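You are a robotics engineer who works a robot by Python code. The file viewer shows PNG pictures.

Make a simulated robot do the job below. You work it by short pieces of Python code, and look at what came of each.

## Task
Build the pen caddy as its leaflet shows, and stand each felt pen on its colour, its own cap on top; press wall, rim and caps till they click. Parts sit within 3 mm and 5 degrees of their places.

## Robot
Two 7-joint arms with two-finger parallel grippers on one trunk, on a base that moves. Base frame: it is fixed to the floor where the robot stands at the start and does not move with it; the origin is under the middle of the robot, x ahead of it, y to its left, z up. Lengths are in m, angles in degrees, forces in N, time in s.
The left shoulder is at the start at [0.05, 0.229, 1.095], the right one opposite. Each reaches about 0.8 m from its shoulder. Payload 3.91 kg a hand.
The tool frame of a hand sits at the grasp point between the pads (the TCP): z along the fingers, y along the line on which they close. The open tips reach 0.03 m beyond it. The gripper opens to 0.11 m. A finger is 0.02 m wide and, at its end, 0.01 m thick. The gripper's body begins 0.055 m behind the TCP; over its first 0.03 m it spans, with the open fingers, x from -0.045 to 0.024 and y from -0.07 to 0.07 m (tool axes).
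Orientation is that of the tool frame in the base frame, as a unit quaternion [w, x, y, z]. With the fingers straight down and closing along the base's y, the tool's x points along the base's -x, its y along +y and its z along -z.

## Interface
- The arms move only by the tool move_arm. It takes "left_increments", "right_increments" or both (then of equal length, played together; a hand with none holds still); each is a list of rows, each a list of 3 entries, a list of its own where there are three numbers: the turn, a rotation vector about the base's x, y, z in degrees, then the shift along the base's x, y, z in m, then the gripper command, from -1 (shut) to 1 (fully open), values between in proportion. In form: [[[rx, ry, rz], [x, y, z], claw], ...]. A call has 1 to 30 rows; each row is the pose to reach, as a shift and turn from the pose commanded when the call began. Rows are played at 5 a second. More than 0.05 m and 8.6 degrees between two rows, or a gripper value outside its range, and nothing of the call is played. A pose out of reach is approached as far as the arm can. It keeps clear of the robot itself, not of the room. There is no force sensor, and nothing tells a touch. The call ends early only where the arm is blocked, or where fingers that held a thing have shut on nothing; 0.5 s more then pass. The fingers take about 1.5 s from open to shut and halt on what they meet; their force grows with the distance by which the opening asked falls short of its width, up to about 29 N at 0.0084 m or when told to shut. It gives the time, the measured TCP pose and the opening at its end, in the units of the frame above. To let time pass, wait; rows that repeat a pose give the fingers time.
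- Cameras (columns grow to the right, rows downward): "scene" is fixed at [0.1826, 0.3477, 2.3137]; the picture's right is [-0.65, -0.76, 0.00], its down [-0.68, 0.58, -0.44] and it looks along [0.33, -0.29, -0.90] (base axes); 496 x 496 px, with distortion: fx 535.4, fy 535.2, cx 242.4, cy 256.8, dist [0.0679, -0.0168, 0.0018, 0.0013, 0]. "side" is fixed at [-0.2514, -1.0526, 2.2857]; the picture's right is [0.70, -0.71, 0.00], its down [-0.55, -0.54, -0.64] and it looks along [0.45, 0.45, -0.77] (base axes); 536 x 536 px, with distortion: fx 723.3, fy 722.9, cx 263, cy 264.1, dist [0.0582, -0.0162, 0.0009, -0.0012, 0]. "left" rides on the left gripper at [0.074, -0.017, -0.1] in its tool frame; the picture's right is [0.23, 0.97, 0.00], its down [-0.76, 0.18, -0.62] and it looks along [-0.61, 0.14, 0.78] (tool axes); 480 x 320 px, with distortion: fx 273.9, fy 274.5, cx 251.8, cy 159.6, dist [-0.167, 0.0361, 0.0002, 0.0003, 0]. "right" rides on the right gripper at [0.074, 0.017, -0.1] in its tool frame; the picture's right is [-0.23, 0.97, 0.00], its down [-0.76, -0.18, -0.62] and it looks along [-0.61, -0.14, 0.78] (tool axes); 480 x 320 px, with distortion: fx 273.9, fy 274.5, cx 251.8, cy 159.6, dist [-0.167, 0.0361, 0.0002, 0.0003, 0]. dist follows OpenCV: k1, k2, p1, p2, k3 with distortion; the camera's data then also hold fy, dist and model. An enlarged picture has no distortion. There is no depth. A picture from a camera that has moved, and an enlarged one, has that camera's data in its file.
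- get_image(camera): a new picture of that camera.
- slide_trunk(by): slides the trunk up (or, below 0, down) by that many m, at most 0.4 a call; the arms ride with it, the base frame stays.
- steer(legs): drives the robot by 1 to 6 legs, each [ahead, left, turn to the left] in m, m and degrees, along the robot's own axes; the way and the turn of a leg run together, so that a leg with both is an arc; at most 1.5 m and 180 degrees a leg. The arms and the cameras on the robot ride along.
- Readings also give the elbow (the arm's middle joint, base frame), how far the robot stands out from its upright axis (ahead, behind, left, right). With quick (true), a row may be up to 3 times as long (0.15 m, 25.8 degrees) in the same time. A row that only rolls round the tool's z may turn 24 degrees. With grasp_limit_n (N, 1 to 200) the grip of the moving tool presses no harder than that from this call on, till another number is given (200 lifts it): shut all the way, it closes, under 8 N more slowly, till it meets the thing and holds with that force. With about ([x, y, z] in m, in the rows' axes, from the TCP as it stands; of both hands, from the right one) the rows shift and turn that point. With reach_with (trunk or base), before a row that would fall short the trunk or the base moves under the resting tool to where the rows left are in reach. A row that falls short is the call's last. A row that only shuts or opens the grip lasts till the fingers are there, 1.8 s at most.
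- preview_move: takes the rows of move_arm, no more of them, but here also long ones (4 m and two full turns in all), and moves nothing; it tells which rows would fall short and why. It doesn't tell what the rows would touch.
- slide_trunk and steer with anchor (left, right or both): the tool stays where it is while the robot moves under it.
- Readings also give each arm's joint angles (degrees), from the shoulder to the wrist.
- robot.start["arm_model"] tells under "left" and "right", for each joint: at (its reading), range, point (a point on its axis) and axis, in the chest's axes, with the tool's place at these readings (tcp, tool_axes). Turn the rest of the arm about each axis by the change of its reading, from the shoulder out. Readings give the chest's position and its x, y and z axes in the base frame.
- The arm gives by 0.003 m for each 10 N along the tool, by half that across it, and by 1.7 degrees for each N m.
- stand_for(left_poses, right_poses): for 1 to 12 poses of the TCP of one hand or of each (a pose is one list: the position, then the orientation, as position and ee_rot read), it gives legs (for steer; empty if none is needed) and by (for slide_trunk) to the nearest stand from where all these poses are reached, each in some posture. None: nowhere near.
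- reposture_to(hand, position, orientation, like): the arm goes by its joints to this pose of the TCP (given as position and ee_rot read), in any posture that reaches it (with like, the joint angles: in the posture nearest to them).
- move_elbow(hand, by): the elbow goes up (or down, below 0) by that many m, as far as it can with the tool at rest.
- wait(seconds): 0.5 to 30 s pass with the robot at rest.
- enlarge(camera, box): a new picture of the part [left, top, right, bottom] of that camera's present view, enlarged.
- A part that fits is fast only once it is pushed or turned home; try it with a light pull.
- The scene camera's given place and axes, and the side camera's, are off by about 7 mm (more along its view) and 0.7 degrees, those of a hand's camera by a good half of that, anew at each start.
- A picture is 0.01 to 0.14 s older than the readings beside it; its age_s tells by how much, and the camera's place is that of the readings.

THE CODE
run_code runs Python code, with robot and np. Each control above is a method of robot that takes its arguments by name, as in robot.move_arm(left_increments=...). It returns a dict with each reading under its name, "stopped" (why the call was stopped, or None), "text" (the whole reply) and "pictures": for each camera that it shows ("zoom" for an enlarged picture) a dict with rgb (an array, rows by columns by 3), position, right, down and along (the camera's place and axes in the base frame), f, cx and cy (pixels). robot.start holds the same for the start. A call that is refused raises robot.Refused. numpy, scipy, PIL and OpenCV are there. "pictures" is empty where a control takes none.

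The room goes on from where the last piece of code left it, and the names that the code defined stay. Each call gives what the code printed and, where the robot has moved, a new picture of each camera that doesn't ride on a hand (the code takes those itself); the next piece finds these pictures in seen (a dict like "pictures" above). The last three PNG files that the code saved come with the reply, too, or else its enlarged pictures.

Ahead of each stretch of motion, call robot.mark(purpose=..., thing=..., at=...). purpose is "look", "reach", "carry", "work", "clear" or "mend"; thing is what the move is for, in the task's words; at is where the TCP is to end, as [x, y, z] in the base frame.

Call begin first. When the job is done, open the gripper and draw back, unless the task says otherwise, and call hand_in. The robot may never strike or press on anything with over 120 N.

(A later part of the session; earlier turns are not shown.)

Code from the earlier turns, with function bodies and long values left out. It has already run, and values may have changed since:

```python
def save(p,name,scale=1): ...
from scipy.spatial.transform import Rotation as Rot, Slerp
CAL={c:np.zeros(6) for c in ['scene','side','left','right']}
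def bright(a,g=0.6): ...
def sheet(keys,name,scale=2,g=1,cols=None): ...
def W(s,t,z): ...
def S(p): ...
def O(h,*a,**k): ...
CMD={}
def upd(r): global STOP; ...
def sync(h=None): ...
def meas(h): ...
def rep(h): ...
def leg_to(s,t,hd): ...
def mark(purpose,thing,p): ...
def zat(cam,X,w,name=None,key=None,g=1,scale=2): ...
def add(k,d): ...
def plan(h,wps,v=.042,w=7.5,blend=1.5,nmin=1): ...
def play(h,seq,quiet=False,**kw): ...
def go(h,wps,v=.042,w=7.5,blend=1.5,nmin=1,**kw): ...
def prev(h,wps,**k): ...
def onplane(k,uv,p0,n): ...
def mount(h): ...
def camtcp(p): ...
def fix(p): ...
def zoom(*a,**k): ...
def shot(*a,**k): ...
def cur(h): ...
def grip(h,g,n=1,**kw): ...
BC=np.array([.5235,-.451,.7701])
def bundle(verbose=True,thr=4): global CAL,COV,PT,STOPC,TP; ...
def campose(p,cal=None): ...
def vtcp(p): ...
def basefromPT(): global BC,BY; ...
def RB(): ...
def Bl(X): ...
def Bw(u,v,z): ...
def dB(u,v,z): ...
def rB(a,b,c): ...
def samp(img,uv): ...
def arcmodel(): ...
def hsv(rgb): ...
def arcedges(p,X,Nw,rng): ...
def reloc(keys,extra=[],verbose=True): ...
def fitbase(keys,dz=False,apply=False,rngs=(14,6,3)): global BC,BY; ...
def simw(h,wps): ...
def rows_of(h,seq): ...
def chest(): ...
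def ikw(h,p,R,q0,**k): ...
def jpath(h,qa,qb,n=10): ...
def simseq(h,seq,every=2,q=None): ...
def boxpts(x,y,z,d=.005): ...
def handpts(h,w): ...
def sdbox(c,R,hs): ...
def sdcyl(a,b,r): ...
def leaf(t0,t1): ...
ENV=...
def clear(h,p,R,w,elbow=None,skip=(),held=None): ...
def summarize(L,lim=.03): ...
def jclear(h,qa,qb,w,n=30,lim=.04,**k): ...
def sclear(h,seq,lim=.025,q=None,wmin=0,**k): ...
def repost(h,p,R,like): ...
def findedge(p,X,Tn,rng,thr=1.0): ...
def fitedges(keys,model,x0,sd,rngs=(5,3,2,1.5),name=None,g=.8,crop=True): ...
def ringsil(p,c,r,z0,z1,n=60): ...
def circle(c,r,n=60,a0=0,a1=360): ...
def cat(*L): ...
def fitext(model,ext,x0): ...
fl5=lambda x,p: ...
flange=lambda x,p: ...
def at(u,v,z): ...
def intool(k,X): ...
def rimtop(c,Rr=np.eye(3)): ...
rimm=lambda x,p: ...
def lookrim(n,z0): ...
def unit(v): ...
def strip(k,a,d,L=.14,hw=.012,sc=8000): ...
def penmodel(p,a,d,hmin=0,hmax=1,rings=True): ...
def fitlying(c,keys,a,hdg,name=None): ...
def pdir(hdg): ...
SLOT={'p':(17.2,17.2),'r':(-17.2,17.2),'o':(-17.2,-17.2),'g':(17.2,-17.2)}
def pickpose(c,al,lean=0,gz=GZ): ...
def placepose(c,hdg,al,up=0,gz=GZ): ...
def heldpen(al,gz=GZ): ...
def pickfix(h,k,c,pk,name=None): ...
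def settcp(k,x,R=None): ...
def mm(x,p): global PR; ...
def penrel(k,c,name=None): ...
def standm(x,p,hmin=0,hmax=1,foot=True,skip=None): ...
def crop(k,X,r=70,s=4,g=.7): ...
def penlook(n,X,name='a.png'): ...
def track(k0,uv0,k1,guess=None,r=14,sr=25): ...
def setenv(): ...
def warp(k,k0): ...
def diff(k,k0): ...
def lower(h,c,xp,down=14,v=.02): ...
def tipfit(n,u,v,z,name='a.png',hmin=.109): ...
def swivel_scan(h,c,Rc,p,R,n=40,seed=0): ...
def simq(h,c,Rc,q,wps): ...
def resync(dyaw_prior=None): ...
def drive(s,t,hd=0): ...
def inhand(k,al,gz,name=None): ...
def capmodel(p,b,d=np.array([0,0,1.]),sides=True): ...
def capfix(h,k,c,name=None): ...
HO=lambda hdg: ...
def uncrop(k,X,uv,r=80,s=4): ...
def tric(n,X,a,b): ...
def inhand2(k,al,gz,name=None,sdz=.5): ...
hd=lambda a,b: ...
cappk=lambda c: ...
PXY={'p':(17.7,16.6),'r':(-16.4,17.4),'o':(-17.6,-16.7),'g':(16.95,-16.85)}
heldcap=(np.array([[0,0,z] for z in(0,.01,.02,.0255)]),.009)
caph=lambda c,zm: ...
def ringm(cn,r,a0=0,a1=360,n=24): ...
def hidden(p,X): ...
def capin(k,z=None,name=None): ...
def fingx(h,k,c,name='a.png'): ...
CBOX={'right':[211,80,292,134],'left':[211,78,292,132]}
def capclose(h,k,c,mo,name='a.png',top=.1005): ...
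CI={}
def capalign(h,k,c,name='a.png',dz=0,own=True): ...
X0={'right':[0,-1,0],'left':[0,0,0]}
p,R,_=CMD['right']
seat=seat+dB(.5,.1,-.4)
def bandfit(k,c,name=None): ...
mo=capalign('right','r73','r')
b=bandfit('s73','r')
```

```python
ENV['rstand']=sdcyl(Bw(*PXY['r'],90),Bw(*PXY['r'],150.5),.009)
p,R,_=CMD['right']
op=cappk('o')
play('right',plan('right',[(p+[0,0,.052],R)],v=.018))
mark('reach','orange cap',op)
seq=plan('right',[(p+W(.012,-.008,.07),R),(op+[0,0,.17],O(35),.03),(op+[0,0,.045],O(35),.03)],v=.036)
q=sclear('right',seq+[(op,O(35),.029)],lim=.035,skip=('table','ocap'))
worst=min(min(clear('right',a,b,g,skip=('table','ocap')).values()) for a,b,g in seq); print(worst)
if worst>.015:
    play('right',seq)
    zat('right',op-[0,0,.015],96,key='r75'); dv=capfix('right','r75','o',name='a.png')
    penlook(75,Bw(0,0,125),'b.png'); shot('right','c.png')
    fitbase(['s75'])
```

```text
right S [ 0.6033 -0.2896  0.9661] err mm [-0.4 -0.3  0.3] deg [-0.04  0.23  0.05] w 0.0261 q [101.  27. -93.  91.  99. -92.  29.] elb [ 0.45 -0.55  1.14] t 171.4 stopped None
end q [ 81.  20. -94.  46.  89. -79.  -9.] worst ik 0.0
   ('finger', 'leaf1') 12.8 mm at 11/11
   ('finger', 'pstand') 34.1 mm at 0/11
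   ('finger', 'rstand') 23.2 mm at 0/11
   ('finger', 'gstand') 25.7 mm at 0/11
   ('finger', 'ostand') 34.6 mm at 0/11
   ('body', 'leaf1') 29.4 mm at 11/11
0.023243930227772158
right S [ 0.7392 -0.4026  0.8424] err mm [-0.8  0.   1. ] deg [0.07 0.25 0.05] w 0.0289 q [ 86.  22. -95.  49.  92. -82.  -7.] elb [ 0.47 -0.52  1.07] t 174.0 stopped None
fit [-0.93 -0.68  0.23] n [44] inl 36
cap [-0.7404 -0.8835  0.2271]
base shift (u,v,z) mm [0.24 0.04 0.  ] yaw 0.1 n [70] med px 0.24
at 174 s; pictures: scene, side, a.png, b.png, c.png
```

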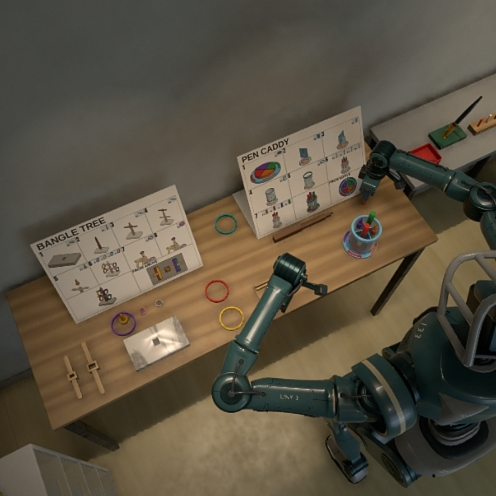

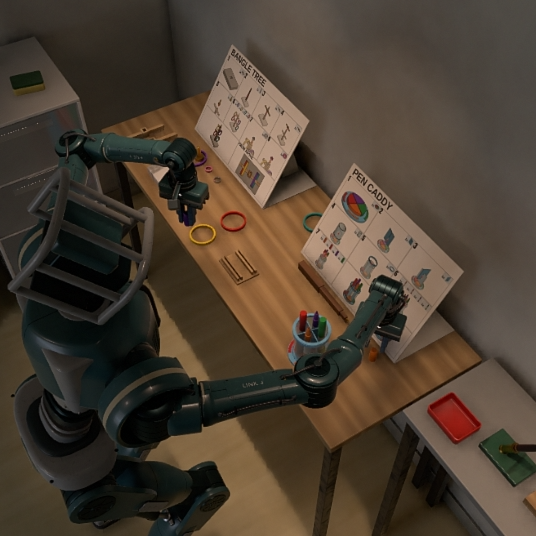

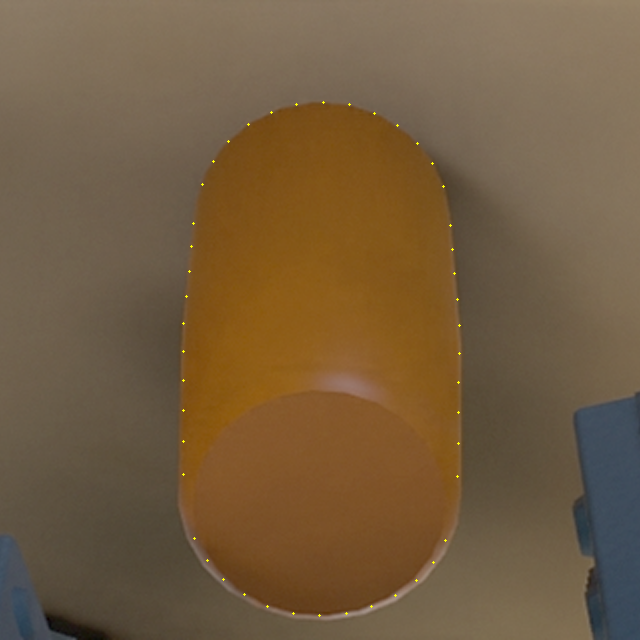

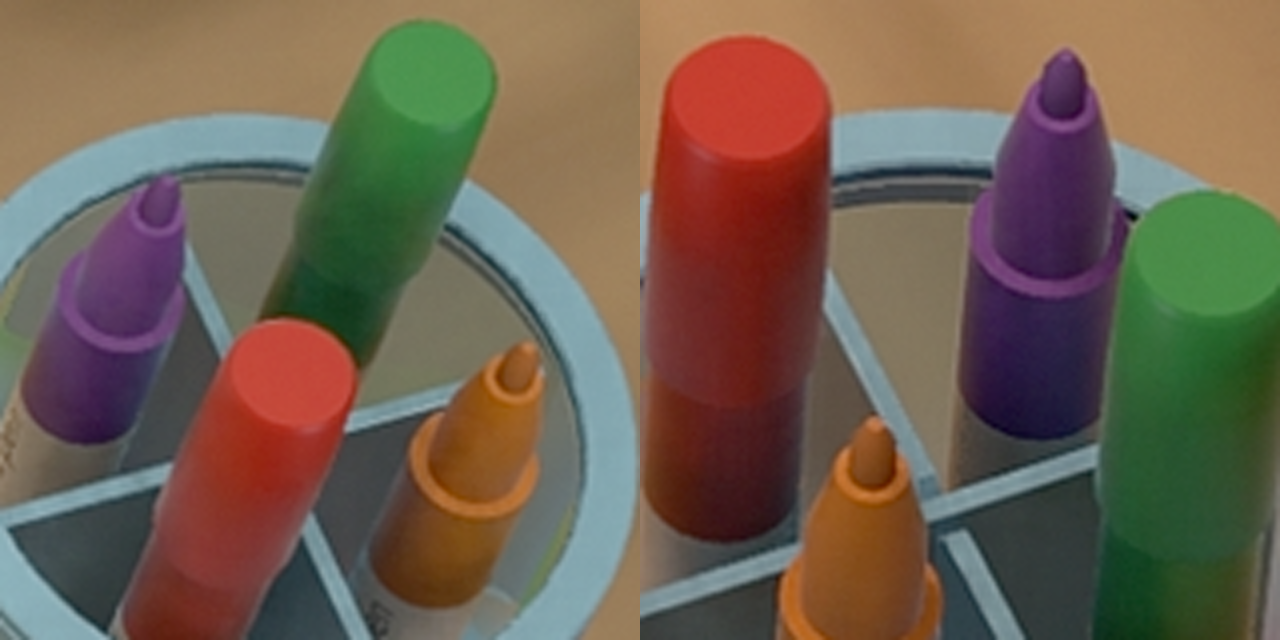

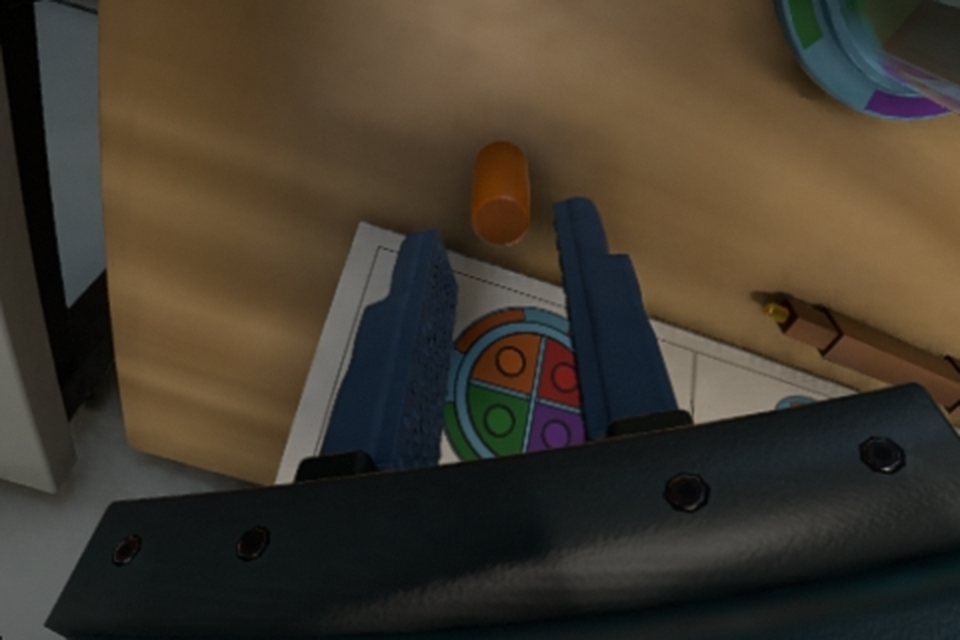

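```python
def capfit(n,c,name=None):
    def m(x,p):
        b=Bw(*x); X,T=capmodel(p,b); X2,T2=ringm(b+[0,0,.0397],.0077,n=16); return np.vstack([X[:13],X[26:],X2]),np.vstack([T[:13],T[26:],T2])
    return fitedges([f's{n}',f'd{n}'],m,[*SLOT[c],110.2],[3,3,3],rngs=(4,3,2,1.5),name=name)
for c in 'gr': PXY[c]=tuple(capfit(75,c,'b.png')[:2])
for c in 'op': tipfit(75,*SLOT[c],10.5,name=None)
go('right',[(op+dv*[1,1,0],O(35),.029)],v=.022)
grip('right',0,grasp_limit_n=25)
zoom('right',[180,70,315,160],key='r76')
sheet(['r58','r76'],'a.png',g=.6,scale=1,cols=2)
CI['o']=capin('r76')
ENV.pop('ocap',None)
p0=CMD['right'][0]; ofs=dB(0,-1.1,0)-O(35)[:,:2]@CI['o'][:2]/1000
seq=plan('right',[(p0+W(-.004,0,.12),O(35),0),(p0+W(-.04,.01,.195),),(caph('o',190)+ofs,),(caph('o',152)+ofs,)],v=.036)
sclear('right',seq,lim=.035,held=heldcap,wmin=.017,skip=('table',))
sclear('right',[(caph('o',110.2),O(35),g) for g in(.017,.026)],lim=.02)
```

```text
fit [ 17.64 -16.61 110.29] n [38, 37] inl 45
fit [-16.86  16.76 109.9 ] n [43, 44] inl 51
fit [-17.54 -16.63  10.81] n [9, 11] inl 17
fit [17.73 16.59 11.12] n [11, 11] inl 21
right S [ 0.7392 -0.4034  0.7965] err mm [-0.1 -0.1  0.1] deg [0.11 0.02 0.05] w 0.0289 q [ 82.  20. -98.  46.  92. -78.  -9.] elb [ 0.47 -0.52  1.05] t 175.2 stopped None
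right S [ 0.739  -0.4035  0.7964] err mm [-0.3 -0.2  0. ] deg [0.   0.   0.05] w 0.0171 q [ 82.  20. -98.  46.  92. -78.  -9.] elb [ 0.47 -0.52  1.05] t 176.1 stopped None
fit [-0.29  0.05 34.2 ] n [10] inl 9
end q [100.  33. -94.  95.  98. -91.  28.] worst ik 0.0
   ('finger', 'leaf1') 20.5 mm at 0/11
   ('finger', 'rstand') 11.2 mm at 11/11
   ('finger', 'gstand') 10.7 mm at 11/11
   ('finger', 'ostand') 18.2 mm at 11/11
   ('body', 'leaf1') 34.6 mm at 0/11
   ('held', 'leaf1') 29.2 mm at 0/11
   ('held', 'rstand') 19.4 mm at 11/11
   ('held', 'gstand') 18.7 mm at 11/11
   ('held', 'ostand') 11.7 mm at 11/11
end q [ 95.  33. -95.  96.  94. -87.  28.] worst ik 0.0
   ('finger', 'caddy') 19.2 mm at 0/1
   ('finger', 'rstand') 5.1 mm at 0/1
   ('finger', 'gstand') 4.4 mm at 1/1
   ('finger', 'ostand') -0.1 mm at 0/1
at 176 s; pictures: scene, side, b.png, a.png
```

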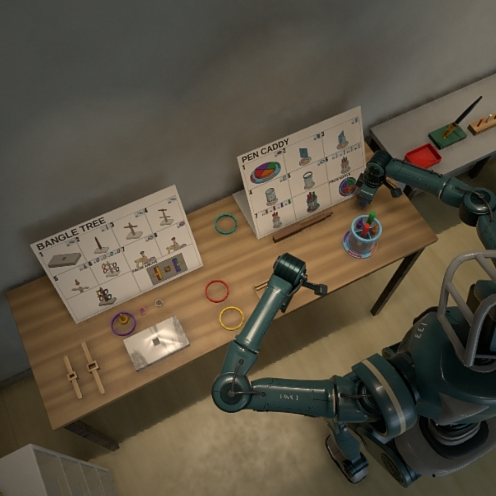

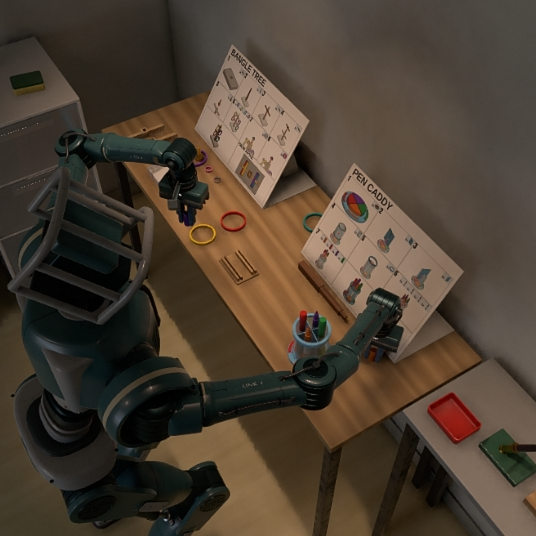

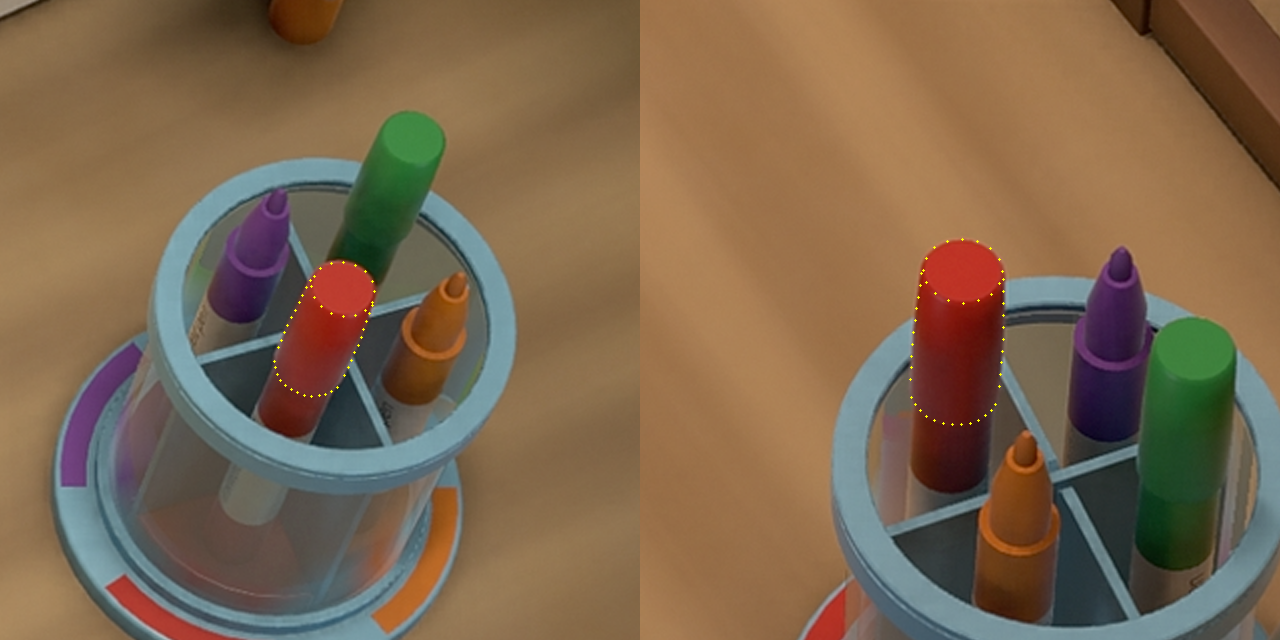

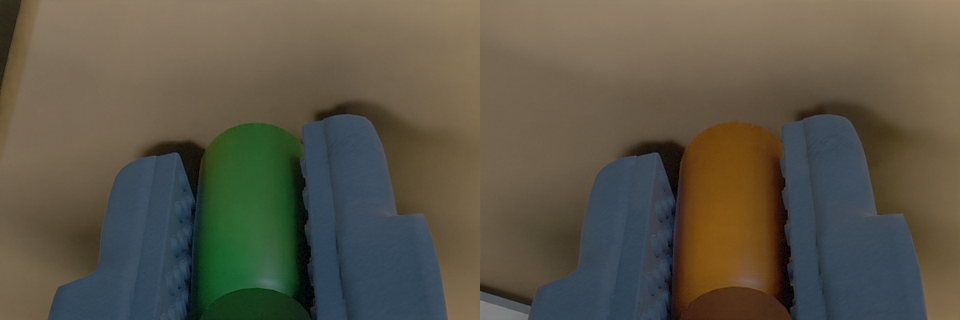

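```python
mark('carry','orange cap',caph('o',110.2))
ofs=dB(-.2,-1.2,0)
seq=plan('right',[(p0+W(-.004,0,.12),O(35),0),(p0+W(-.04,.01,.195),),(caph('o',190)+ofs,),(caph('o',150)+ofs,)],v=.034)
play('right',seq)
X0['right']=[0,-1,.5]; BARE=set('o')
zoom('right',[140,10,365,160],key='r77'); mo=capalign('right','r77','o')
off=capclose('right','r77c','o',mo,name='b.png')
zat('scene',BC+[0,0,.07],83,key='s77'); fingx('right','s77','o','c.png'); fitbase(['s77'])
```

```text
right S [ 0.5982 -0.3217  0.9561] err mm [1.6 0.7 1.6] deg [0.11 0.02 0.05] w 0.017 q [100.  33. -94.  95.  99. -91.  27.] elb [ 0.44 -0.58  1.14] t 179.2 stopped None
fit [-0.   -2.43 -0.34] n [51] inl 46
mouth in caddy frame [-17.65 -15.26 150.34] mouth minus pen (tool x,y) [-0.99  1.04] tool z [-0.0007 -0.001  -1.    ]
fit [-0.31  0.07 34.2 ] n [10] inl 10
fit [0.09 0.05] n [14] inl 12
mouth minus pen (tool x,y) [-1.08  0.99]
fit [-1.09 10.63] n [16] inl 16
fit [-0.28] n [9] inl 9
finger centre minus pen along tool x 0.18 tool x in caddy [-0.7  -0.71  0.  ]
base shift (u,v,z) mm [0.21 0.02 0.  ] yaw 0.06 n [69] med px 0.255
at 179 s; pictures: scene, side, a.png, b.png, c.png
```

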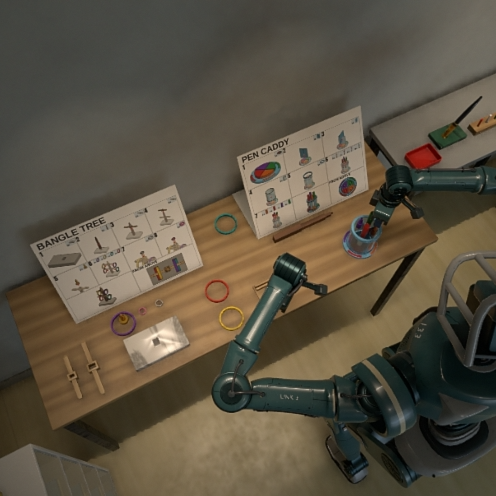

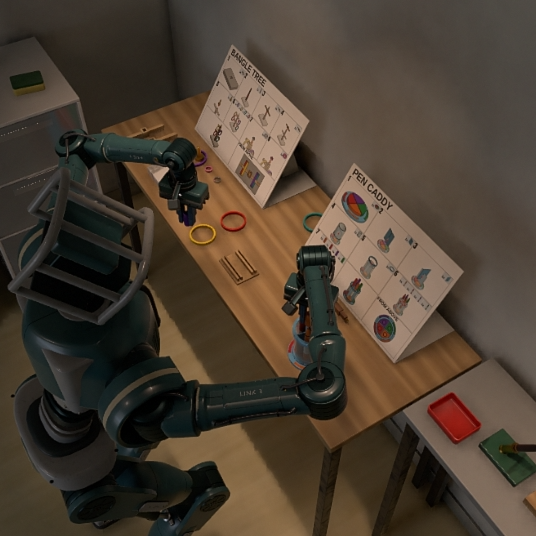

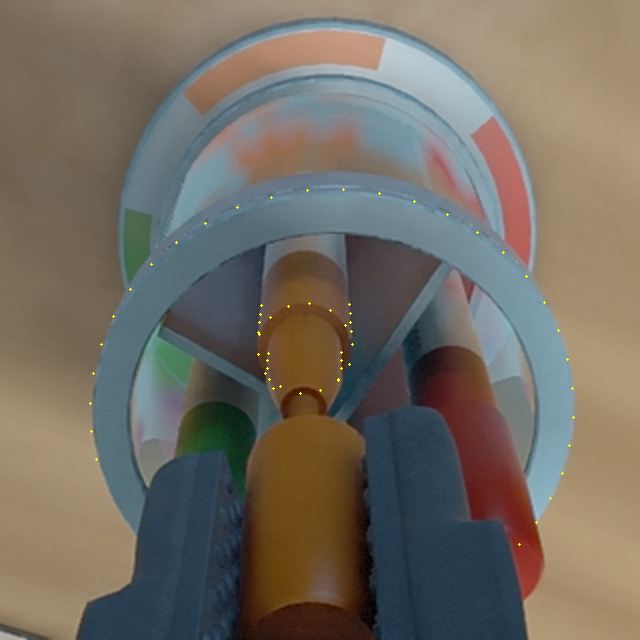

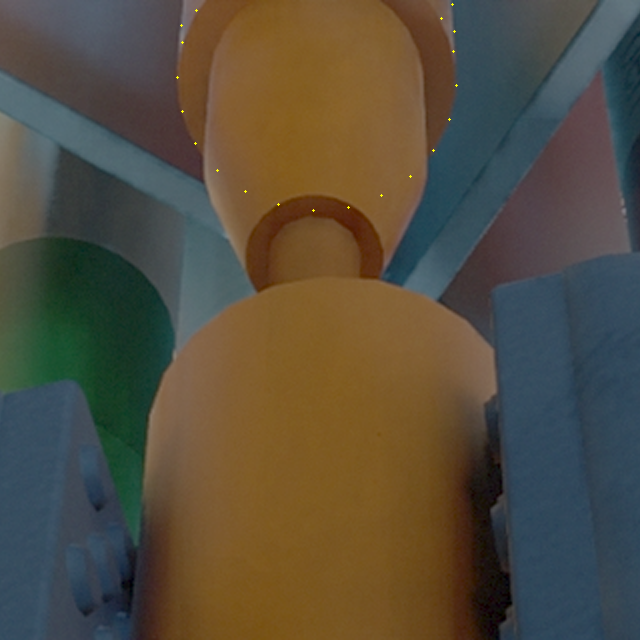

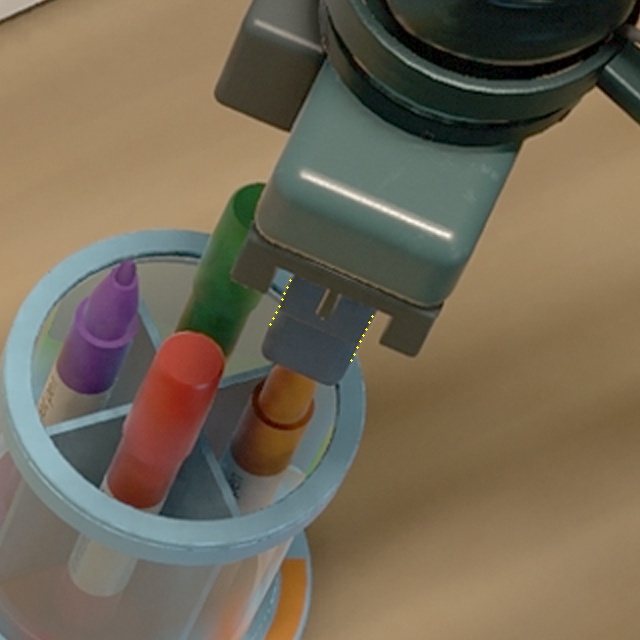

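```python
p,R,_=CMD['right']
cor=dB(0,-.3,0)
go('right',[(p+cor+[0,0,-.024],R)],v=.012)
X0['right']=[0,-1.5,0]
zoom('right',[140,10,365,160],key='r78'); mo=capalign('right','r78','o')
off=capclose('right','r78c','o',mo,name='b.png')
zat('scene',BC+[0,0,.07],83,key='s78'); fingx('right','s78','o','c.png')
```

```text
right S [ 0.5979 -0.3227  0.93  ] err mm [ 1.2  0.1 -0.5] deg [0.   0.   0.05] w 0.017 q [ 98.  33. -95.  96.  96. -88.  28.] elb [ 0.44 -0.58  1.13] t 180.3 stopped None
fit [-0.76 -1.22  0.75] n [35] inl 32
mouth in caddy frame [-16.89 -16.72 125.25] mouth minus pen (tool x,y) [-0.48 -0.52] tool z [-0.0007  0.0006 -1.    ]
fit [-0.32  0.09 34.2 ] n [5] inl 5
fit [-0.12 -0.14] n [22] inl 22
mouth minus pen (tool x,y) [-0.36 -0.38]
fit [-0.77 10.69] n [15] inl 14
fit [-0.21] n [7] inl 7
finger centre minus pen along tool x 0.65 tool x in caddy [-0.7  -0.71  0.  ]
at 180 s; pictures: scene, side, a.png, b.png, c.png
```

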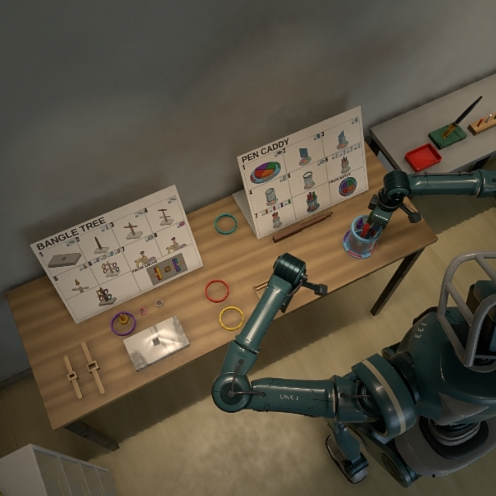

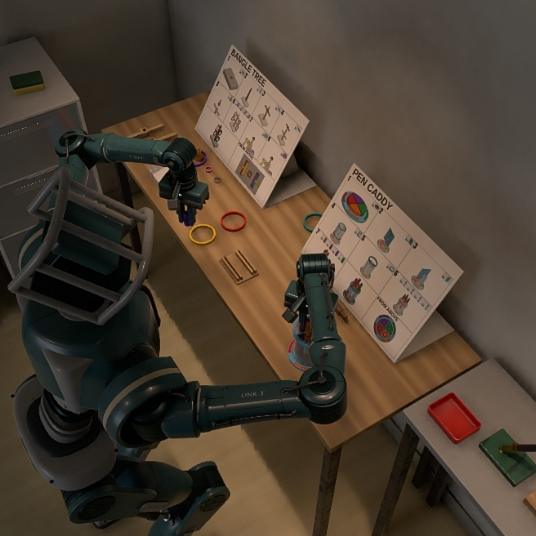

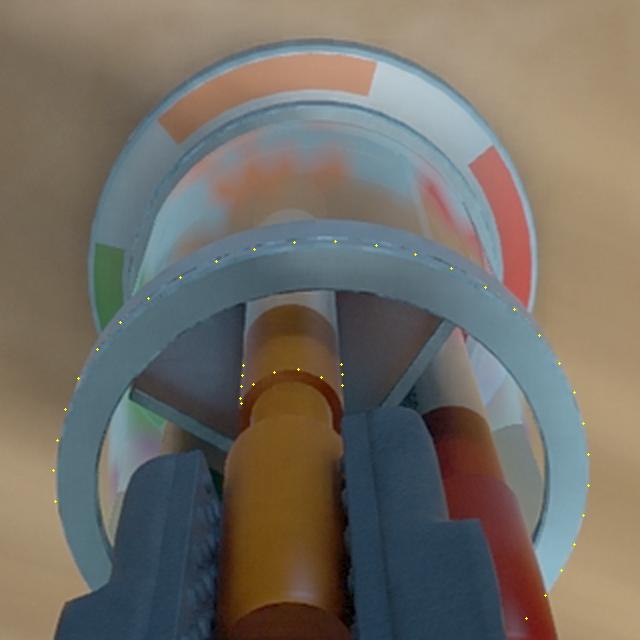

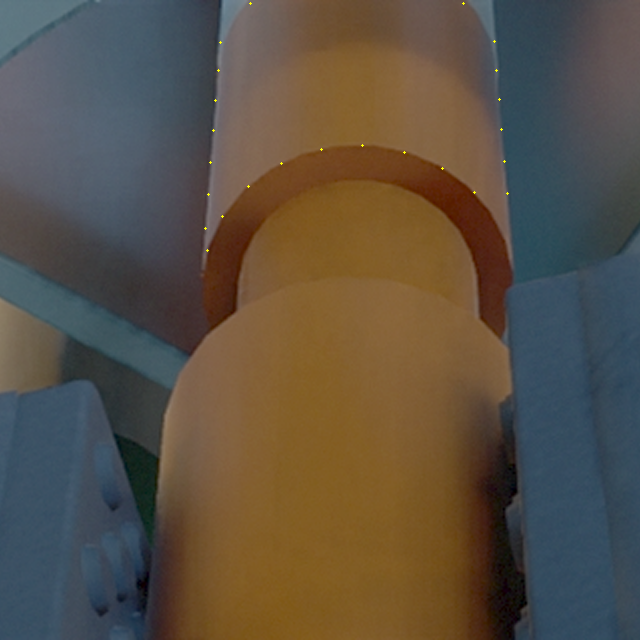

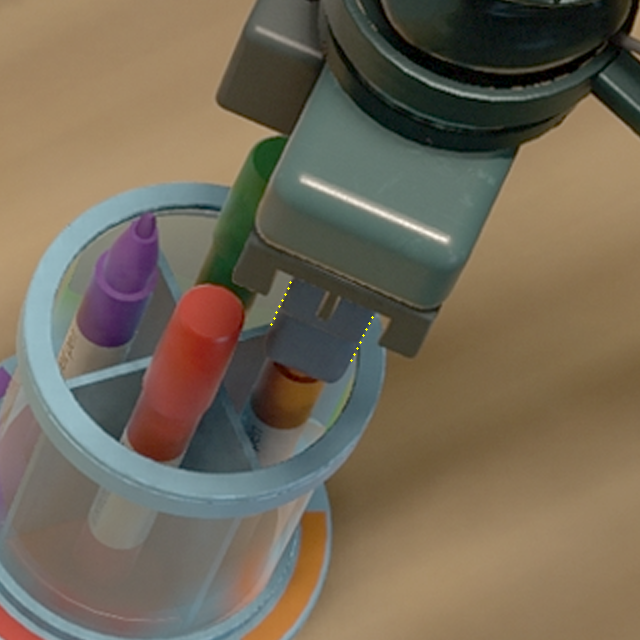

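```python
p,R,_=CMD['right']
seat=p+dB(-.2,.1,-15.8)
mark('work','press the orange cap till it clicks',seat-[0,0,.007])
sq=[(p+(seat-p)*f,R,0) for f in(.12,.4,.7,.9,1)]+[(seat-[0,0,z],R,0) for z in(.002,.0045,.0065,.0073)]
play('right',sq)
zoom('right',CBOX['right'],key='r79c')
mark('work','light pull on the orange cap',seat+[0,0,.0035])
go('right',[(seat+dB(0,0,3.5),R)],v=.005)
zoom('right',[140,10,365,160],key='r80'); BARE=set(); mo=capalign('right','r80','o')
zoom('right',CBOX['right'],key='r80c'); sheet(['r62c','r79c','r80c'],'b.png',g=.55,scale=1,cols=2)
zat('scene',BC+[0,0,.07],83,key='s80'); fitbase(['s80']); bandfit('s78','o'); bandfit('s80','o')
save(np.concatenate([bright(crop(k,Bw(*PXY['o'],80),r=70),.7) for k in('s78','s80')],1),'c.png')
```

```text
right S [ 0.597  -0.3225  0.9144] err mm [0.5 0.3 7. ] deg [0.   0.   0.05] w 0.017 q [ 96.  33. -96.  96.  94. -87.  28.] elb [ 0.44 -0.58  1.12] t 182.3 stopped None
right S [ 0.5976 -0.3233  0.9184] err mm [ 0.8 -0.6  0.2] deg [-0.02  0.11  0.17] w 0.017 q [ 96.  33. -95.  96.  95. -88.  28.] elb [ 0.44 -0.58  1.12] t 183.6 stopped None
fit [ 0.58 -0.54  0.41] n [27] inl 25
mouth in caddy frame [-18.45 -17.31 113.29] mouth minus pen (tool x,y) [1.04 0.18] tool z [-0.0012  0.0002 -1.    ]
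base shift (u,v,z) mm [0.23 0.06 0.  ] yaw 0.06 n [69] med px 0.245
fit [-0.19  0.04] n [24] inl 17
fit [-0.08  2.24] n [20] inl 16
at 184 s; pictures: scene, side, a.png, b.png, c.png
```

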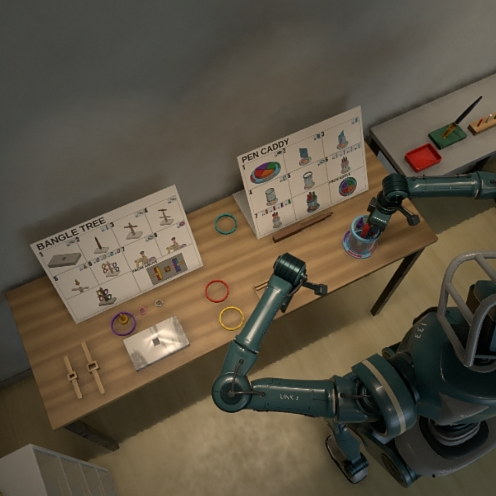

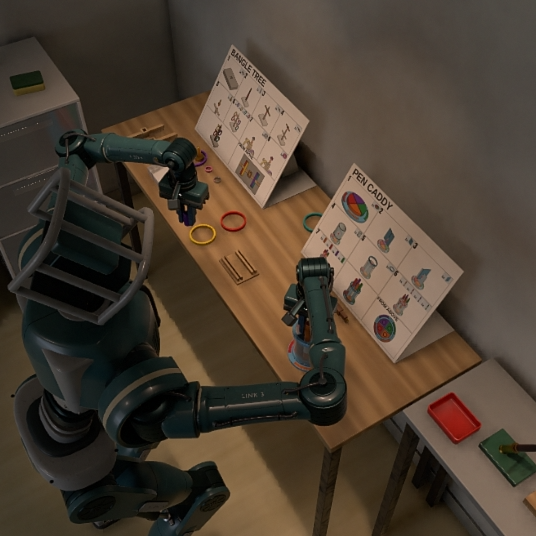

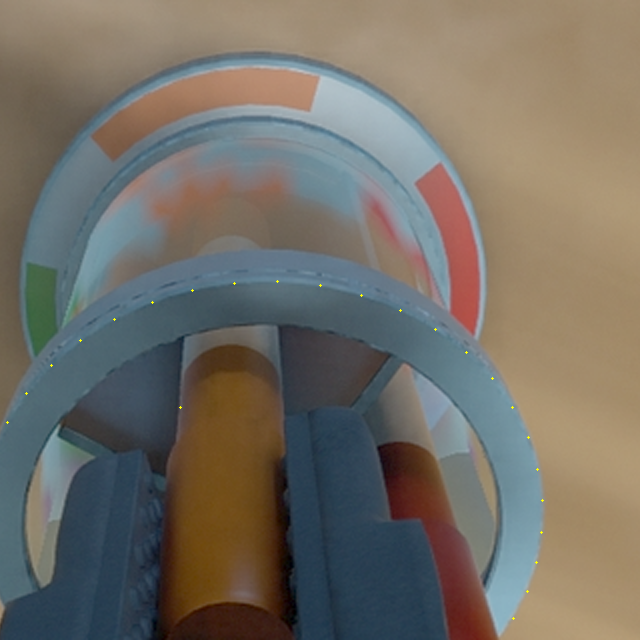

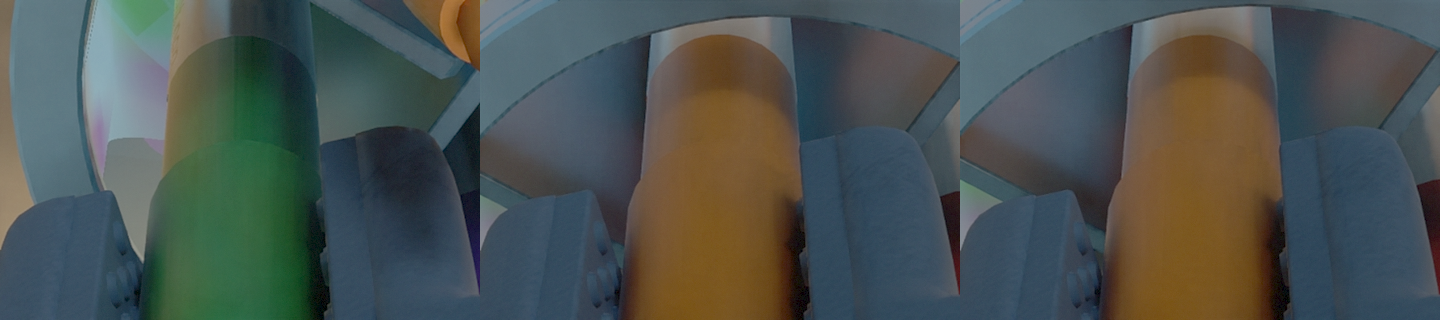

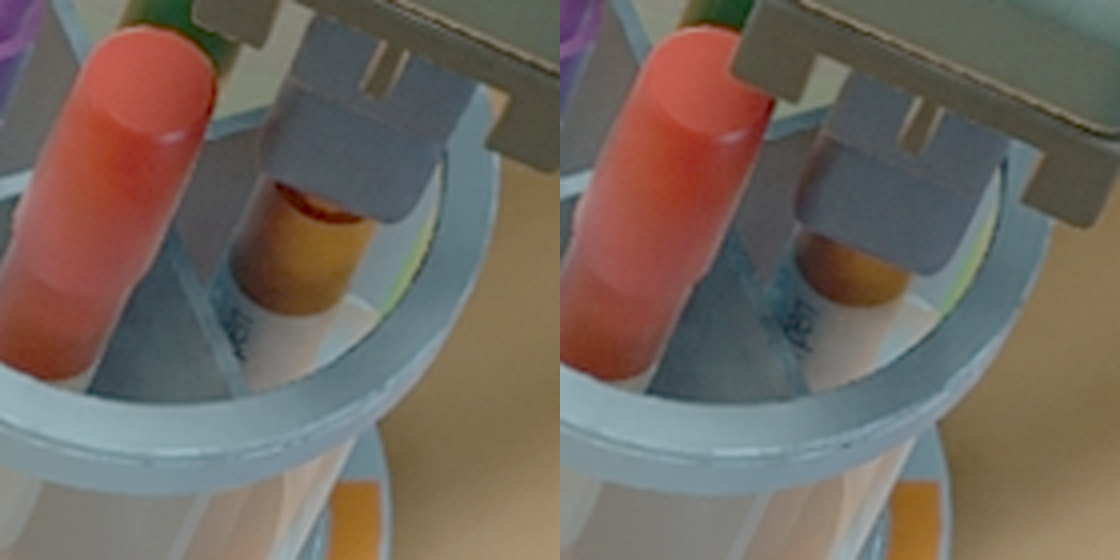

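```python
mark('carry','orange felt pen with its cap',seat)
go('right',[(seat+dB(.3,-.1,-.6),R)],v=.004)
zoom('right',CBOX['right'],key='r81c'); zoom('right',[140,10,365,160],key='r81'); mo=capalign('right','r81','o')
zat('scene',BC+[0,0,.07],83,key='s81'); b=bandfit('s81','o')
if b[1]<.8 and np.linalg.norm(mo[:2]-SLOT['o'])<1.6:
    mark('clear','orange cap',seat+[0,0,.05])
    grip('right',.0255)
    zoom('right',CBOX['right'],key='r82c'); sheet(['r81c','r82c'],'b.png',g=.55,scale=1,cols=2)
    zoom('right',[130,40,385,210],'c.png',key='r82',g=.6)
```

```text
right S [ 0.5964 -0.3228  0.9149] err mm [-0.4  0.3  0.8] deg [-0.02  0.11  0.05] w 0.017 q [ 96.  33. -95.  96.  95. -87.  28.] elb [ 0.44 -0.58  1.12] t 184.3 stopped None
fit [ 0.73 -0.86 -0.35] n [26] inl 24
mouth in caddy frame [-18.3  -17.15 109.95] mouth minus pen (tool x,y) [0.82 0.18] tool z [-0.0012 -0.0015 -1.    ]
fit [-0.18 -0.31] n [20] inl 17
right S [ 0.5964 -0.3227  0.9148] err mm [-0.4  0.4  0.7] deg [-0.02  0.11  0.05] w 0.0252 q [ 96.  33. -95.  96.  94. -87.  28.] elb [ 0.44 -0.58  1.12] t 184.9 stopped None
at 185 s; pictures: scene, side, a.png, b.png, c.png
```

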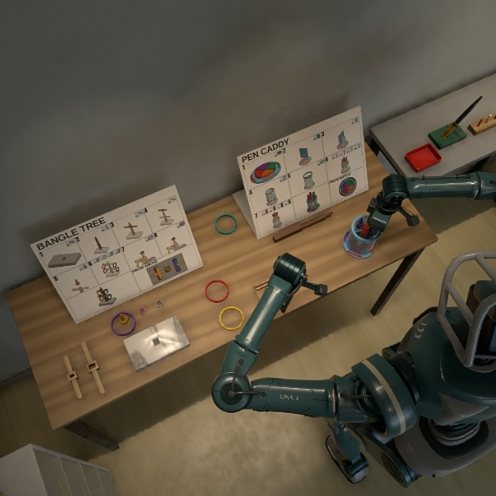

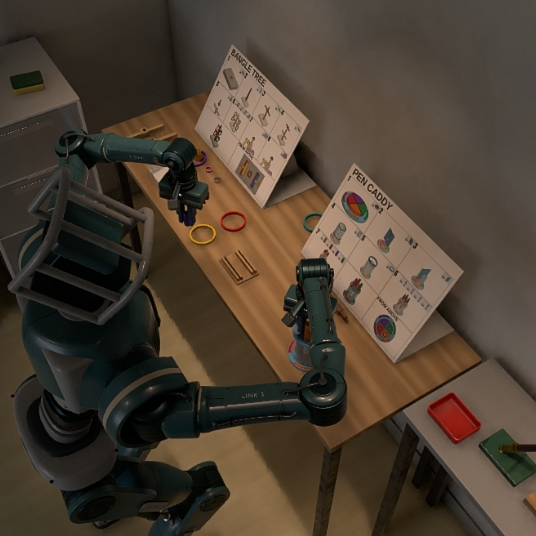

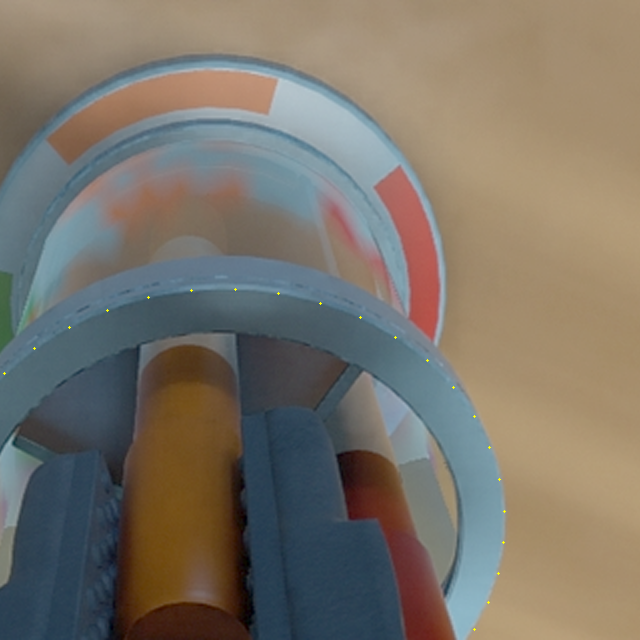

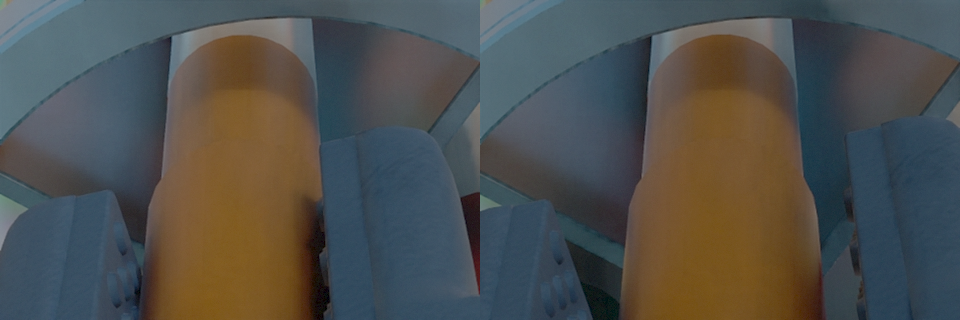

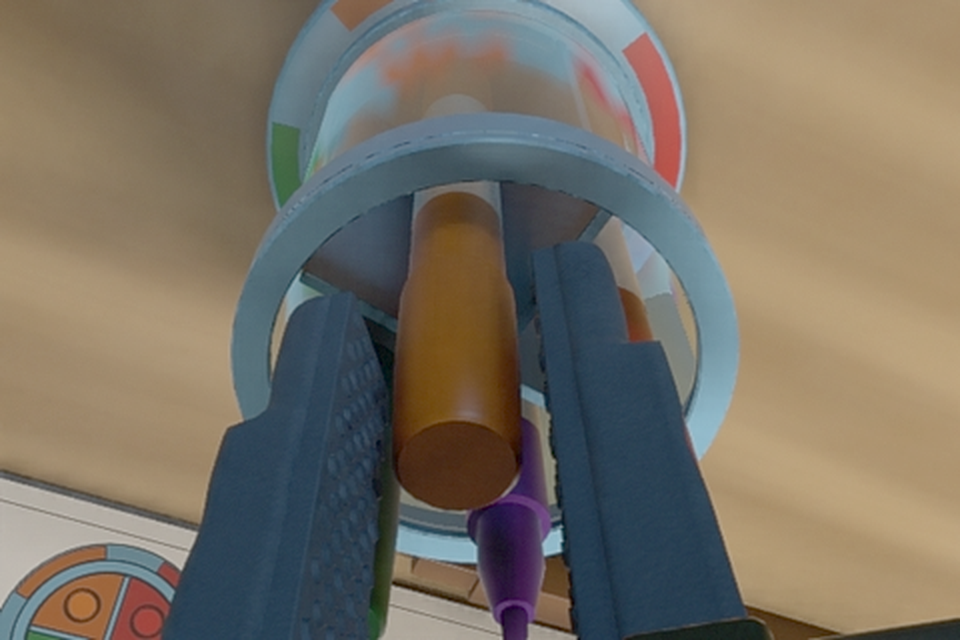

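```python
ENV['ostand']=sdcyl(Bw(*PXY['o'],90),Bw(*PXY['o'],150.5),.009)
p,R,_=CMD['right']
park=W(.54,-.60,1.0)
mark('clear','orange cap',park)
s1=plan('right',[(p+[0,0,.05],R)],v=.018)
s1=[(p+[0,0,z],R,.0255) for z in(.004,.016,.033,.052)]
CMD['right']=s1[-1]
s2=plan('right',[(p+W(-.003,-.02,.08),R,.03),(park,O(20),.08)],v=.04)
CMD['right']=(p,R,.0255)
seq=s1+s2[1:]
print([round(np.linalg.norm(b[0]-a[0]),3) for a,b in zip(seq,seq[1:])])
sclear('right',seq,lim=.03)
print(robot.preview_move(right_increments=rows_of('right',seq))['text'])
play('right',seq)
penlook(83,Bw(0,0,125),'a.png'); fitbase(['s83','d83'])
for c in 'gro': PXY[c]=tuple(capfit(83,c)[:2])
tipfit(83,*SLOT['p'],10.5,name=None)
print(S(CMD['left'][0]), Rot.from_matrix(CMD['left'][1]@O(35).T).as_rotvec(degrees=True))
seqL=plan('left',[(caph('p',195)+W(-.02,.05,0),O(35),0),(caph('p',188),),(caph('p',156),)],v=.04)
q=sclear('left',seqL,lim=.05,held=heldcap,wmin=.017)
sclear('left',[(caph('p',110.2),O(35),g) for g in(.017,.026)],q=q,lim=.05)
print(robot.preview_move(left_increments=rows_of('left',seqL+[(caph('p',z),O(35),0) for z in(130,103)]))['text'])
```

```text
[np.float64(0.012), np.float64(0.017), np.float64(0.019), np.float64(0.036), np.float64(0.036), np.float64(0.037), np.float64(0.037), np.float64(0.037), np.float64(0.037), np.float64(0.037), np.float64(0.027), np.float64(0.009)]
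end q [ 109.   74.  -95.  102.   98. -102.    9.] worst ik 0.0
   ('finger', 'caddy') 22.6 mm at 0/12
   ('finger', 'rstand') 6.3 mm at 0/12
   ('finger', 'gstand') 5.5 mm at 0/12
   ('finger', 'ostand') 2.8 mm at 0/12
every row is in reach
right S [ 0.5391 -0.6013  0.9993] err mm [-1.2 -1.1 -0.7] deg [ 0.22  0.24 -0.08] w 0.079 q [ 105.   74.  -90.  102.   97. -103.    8.] elb [ 0.27 -0.72  1.12] t 188.1 stopped None
base shift (u,v,z) mm [0.02 0.03 0.  ] yaw -0.02 n [71, 63] med px 0.28
fit [ 17.69 -16.5  110.21] n [41, 32] inl 51
fit [-16.86  16.92 110.24] n [47, 38] inl 52
fit [-17.67 -16.53 110.06] n [44, 38] inl 50
fit [17.74 16.64 11.13] n [11, 11] inl 21
[0.4902 0.0617 1.    ] [0.     0.     0.3327]
end q [100. -11. -97.  49. -76.  90. -86.] worst ik 0.0001
   ('finger', 'pstand') 22.2 mm at 12/12
   ('finger', 'rstand') 13.2 mm at 12/12
   ('finger', 'gstand') 13.2 mm at 12/12
   ('finger', 'ostand') 32.3 mm at 12/12
   ('held', 'pstand') 15.7 mm at 12/12
   ('held', 'rstand') 19.8 mm at 12/12
   ('held', 'gstand') 19.3 mm at 12/12
   ('held', 'ostand') 33.0 mm at 12/12
end q [ 96. -10. -99.  50. -79.  86. -86.] worst ik 0.0001
   ('finger', 'caddy') 19.2 mm at 0/1
   ('finger', 'pstand') -0.3 mm at 0/1
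   ('finger', 'rstand') 3.6 mm at 1/1
   ('finger', 'gstand') 4.3 mm at 0/1
   ('finger', 'ostand') 29.1 mm at 0/1
   ('body', 'rstand') 48.9 mm at 0/1
   ('body', 'gstand') 48.9 mm at 0/1
every row is in reach
at 188 s; pictures: scene, side, a.png
```

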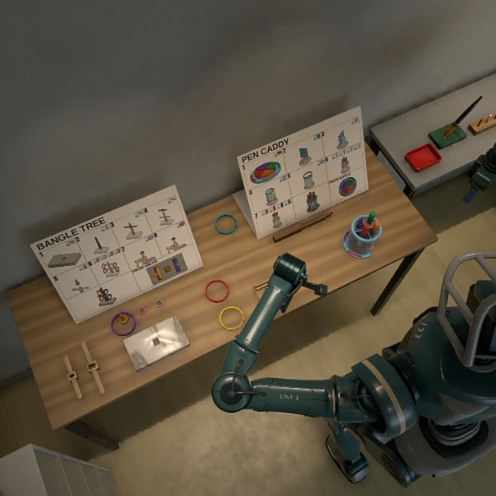

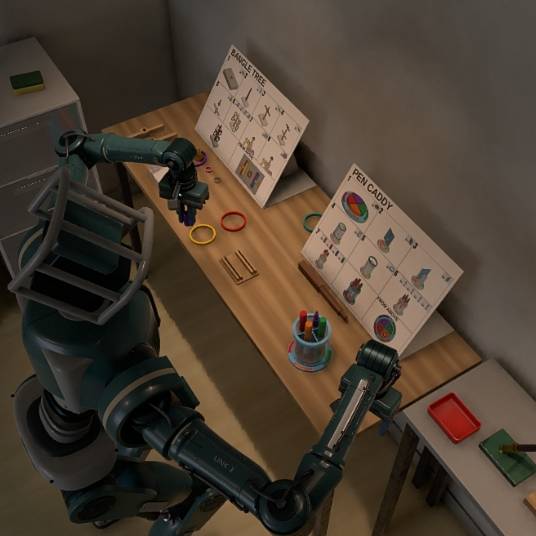

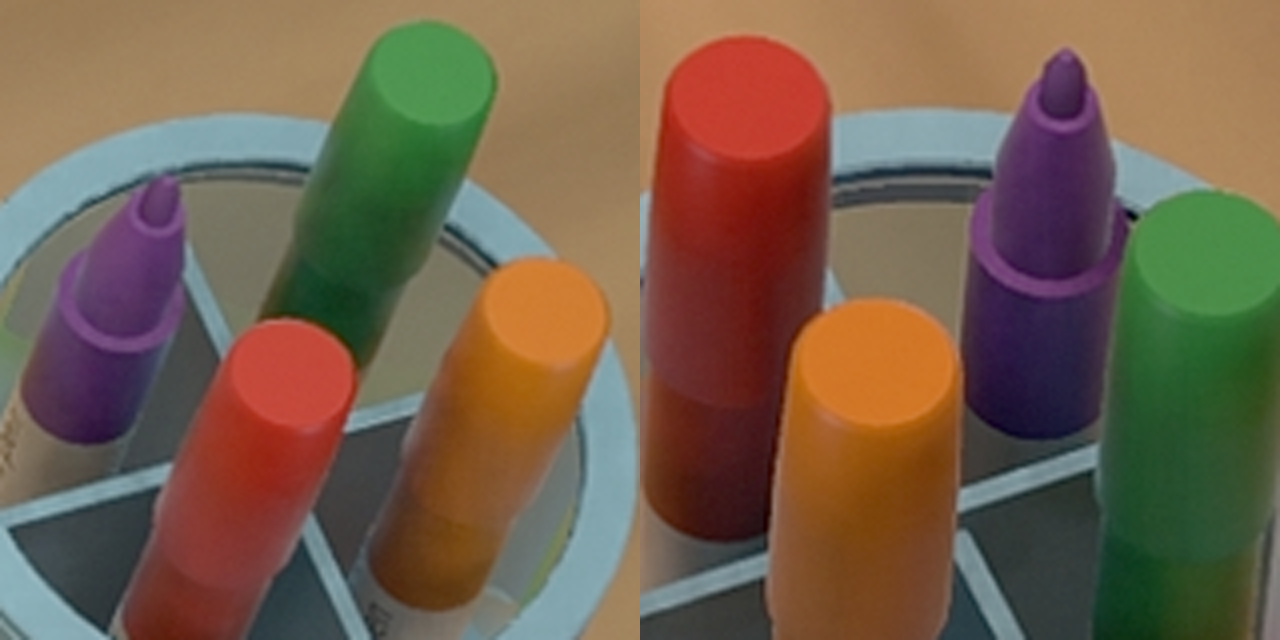

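```python
mark('carry','purple cap',caph('p',110.2))
play('left',seqL)
zoom('left',[150,10,375,160],key='l84'); sheet(['l84'],'b.png',g=.6)
zat('side',BC+[0,0,.07],90,key='d84'); zat('scene',BC+[0,0,.07],83,key='s84')
save(np.concatenate([bright(crop(k,Bw(17,17,140),r=80),.7) for k in('s84','d84')],1),'a.png')
print(CAL['left'], CAL['right'])
```

```text
left S [ 0.6384 -0.2924  0.963 ] err mm [1.2 2.5 2.5] deg [0.07 0.25 0.05] w 0.0166 q [ 95. -11. -85.  49. -89.  96. -86.] elb [ 0.47 -0.05  1.12] t 191.7 stopped None
[-0.0043  0.0019 -0.0008  0.005   0.0091  0.0021] [ 0.0009 -0.0012  0.002  -0.0032 -0.0057  0.0045]
at 192 s; pictures: scene, side, b.png, a.png
```

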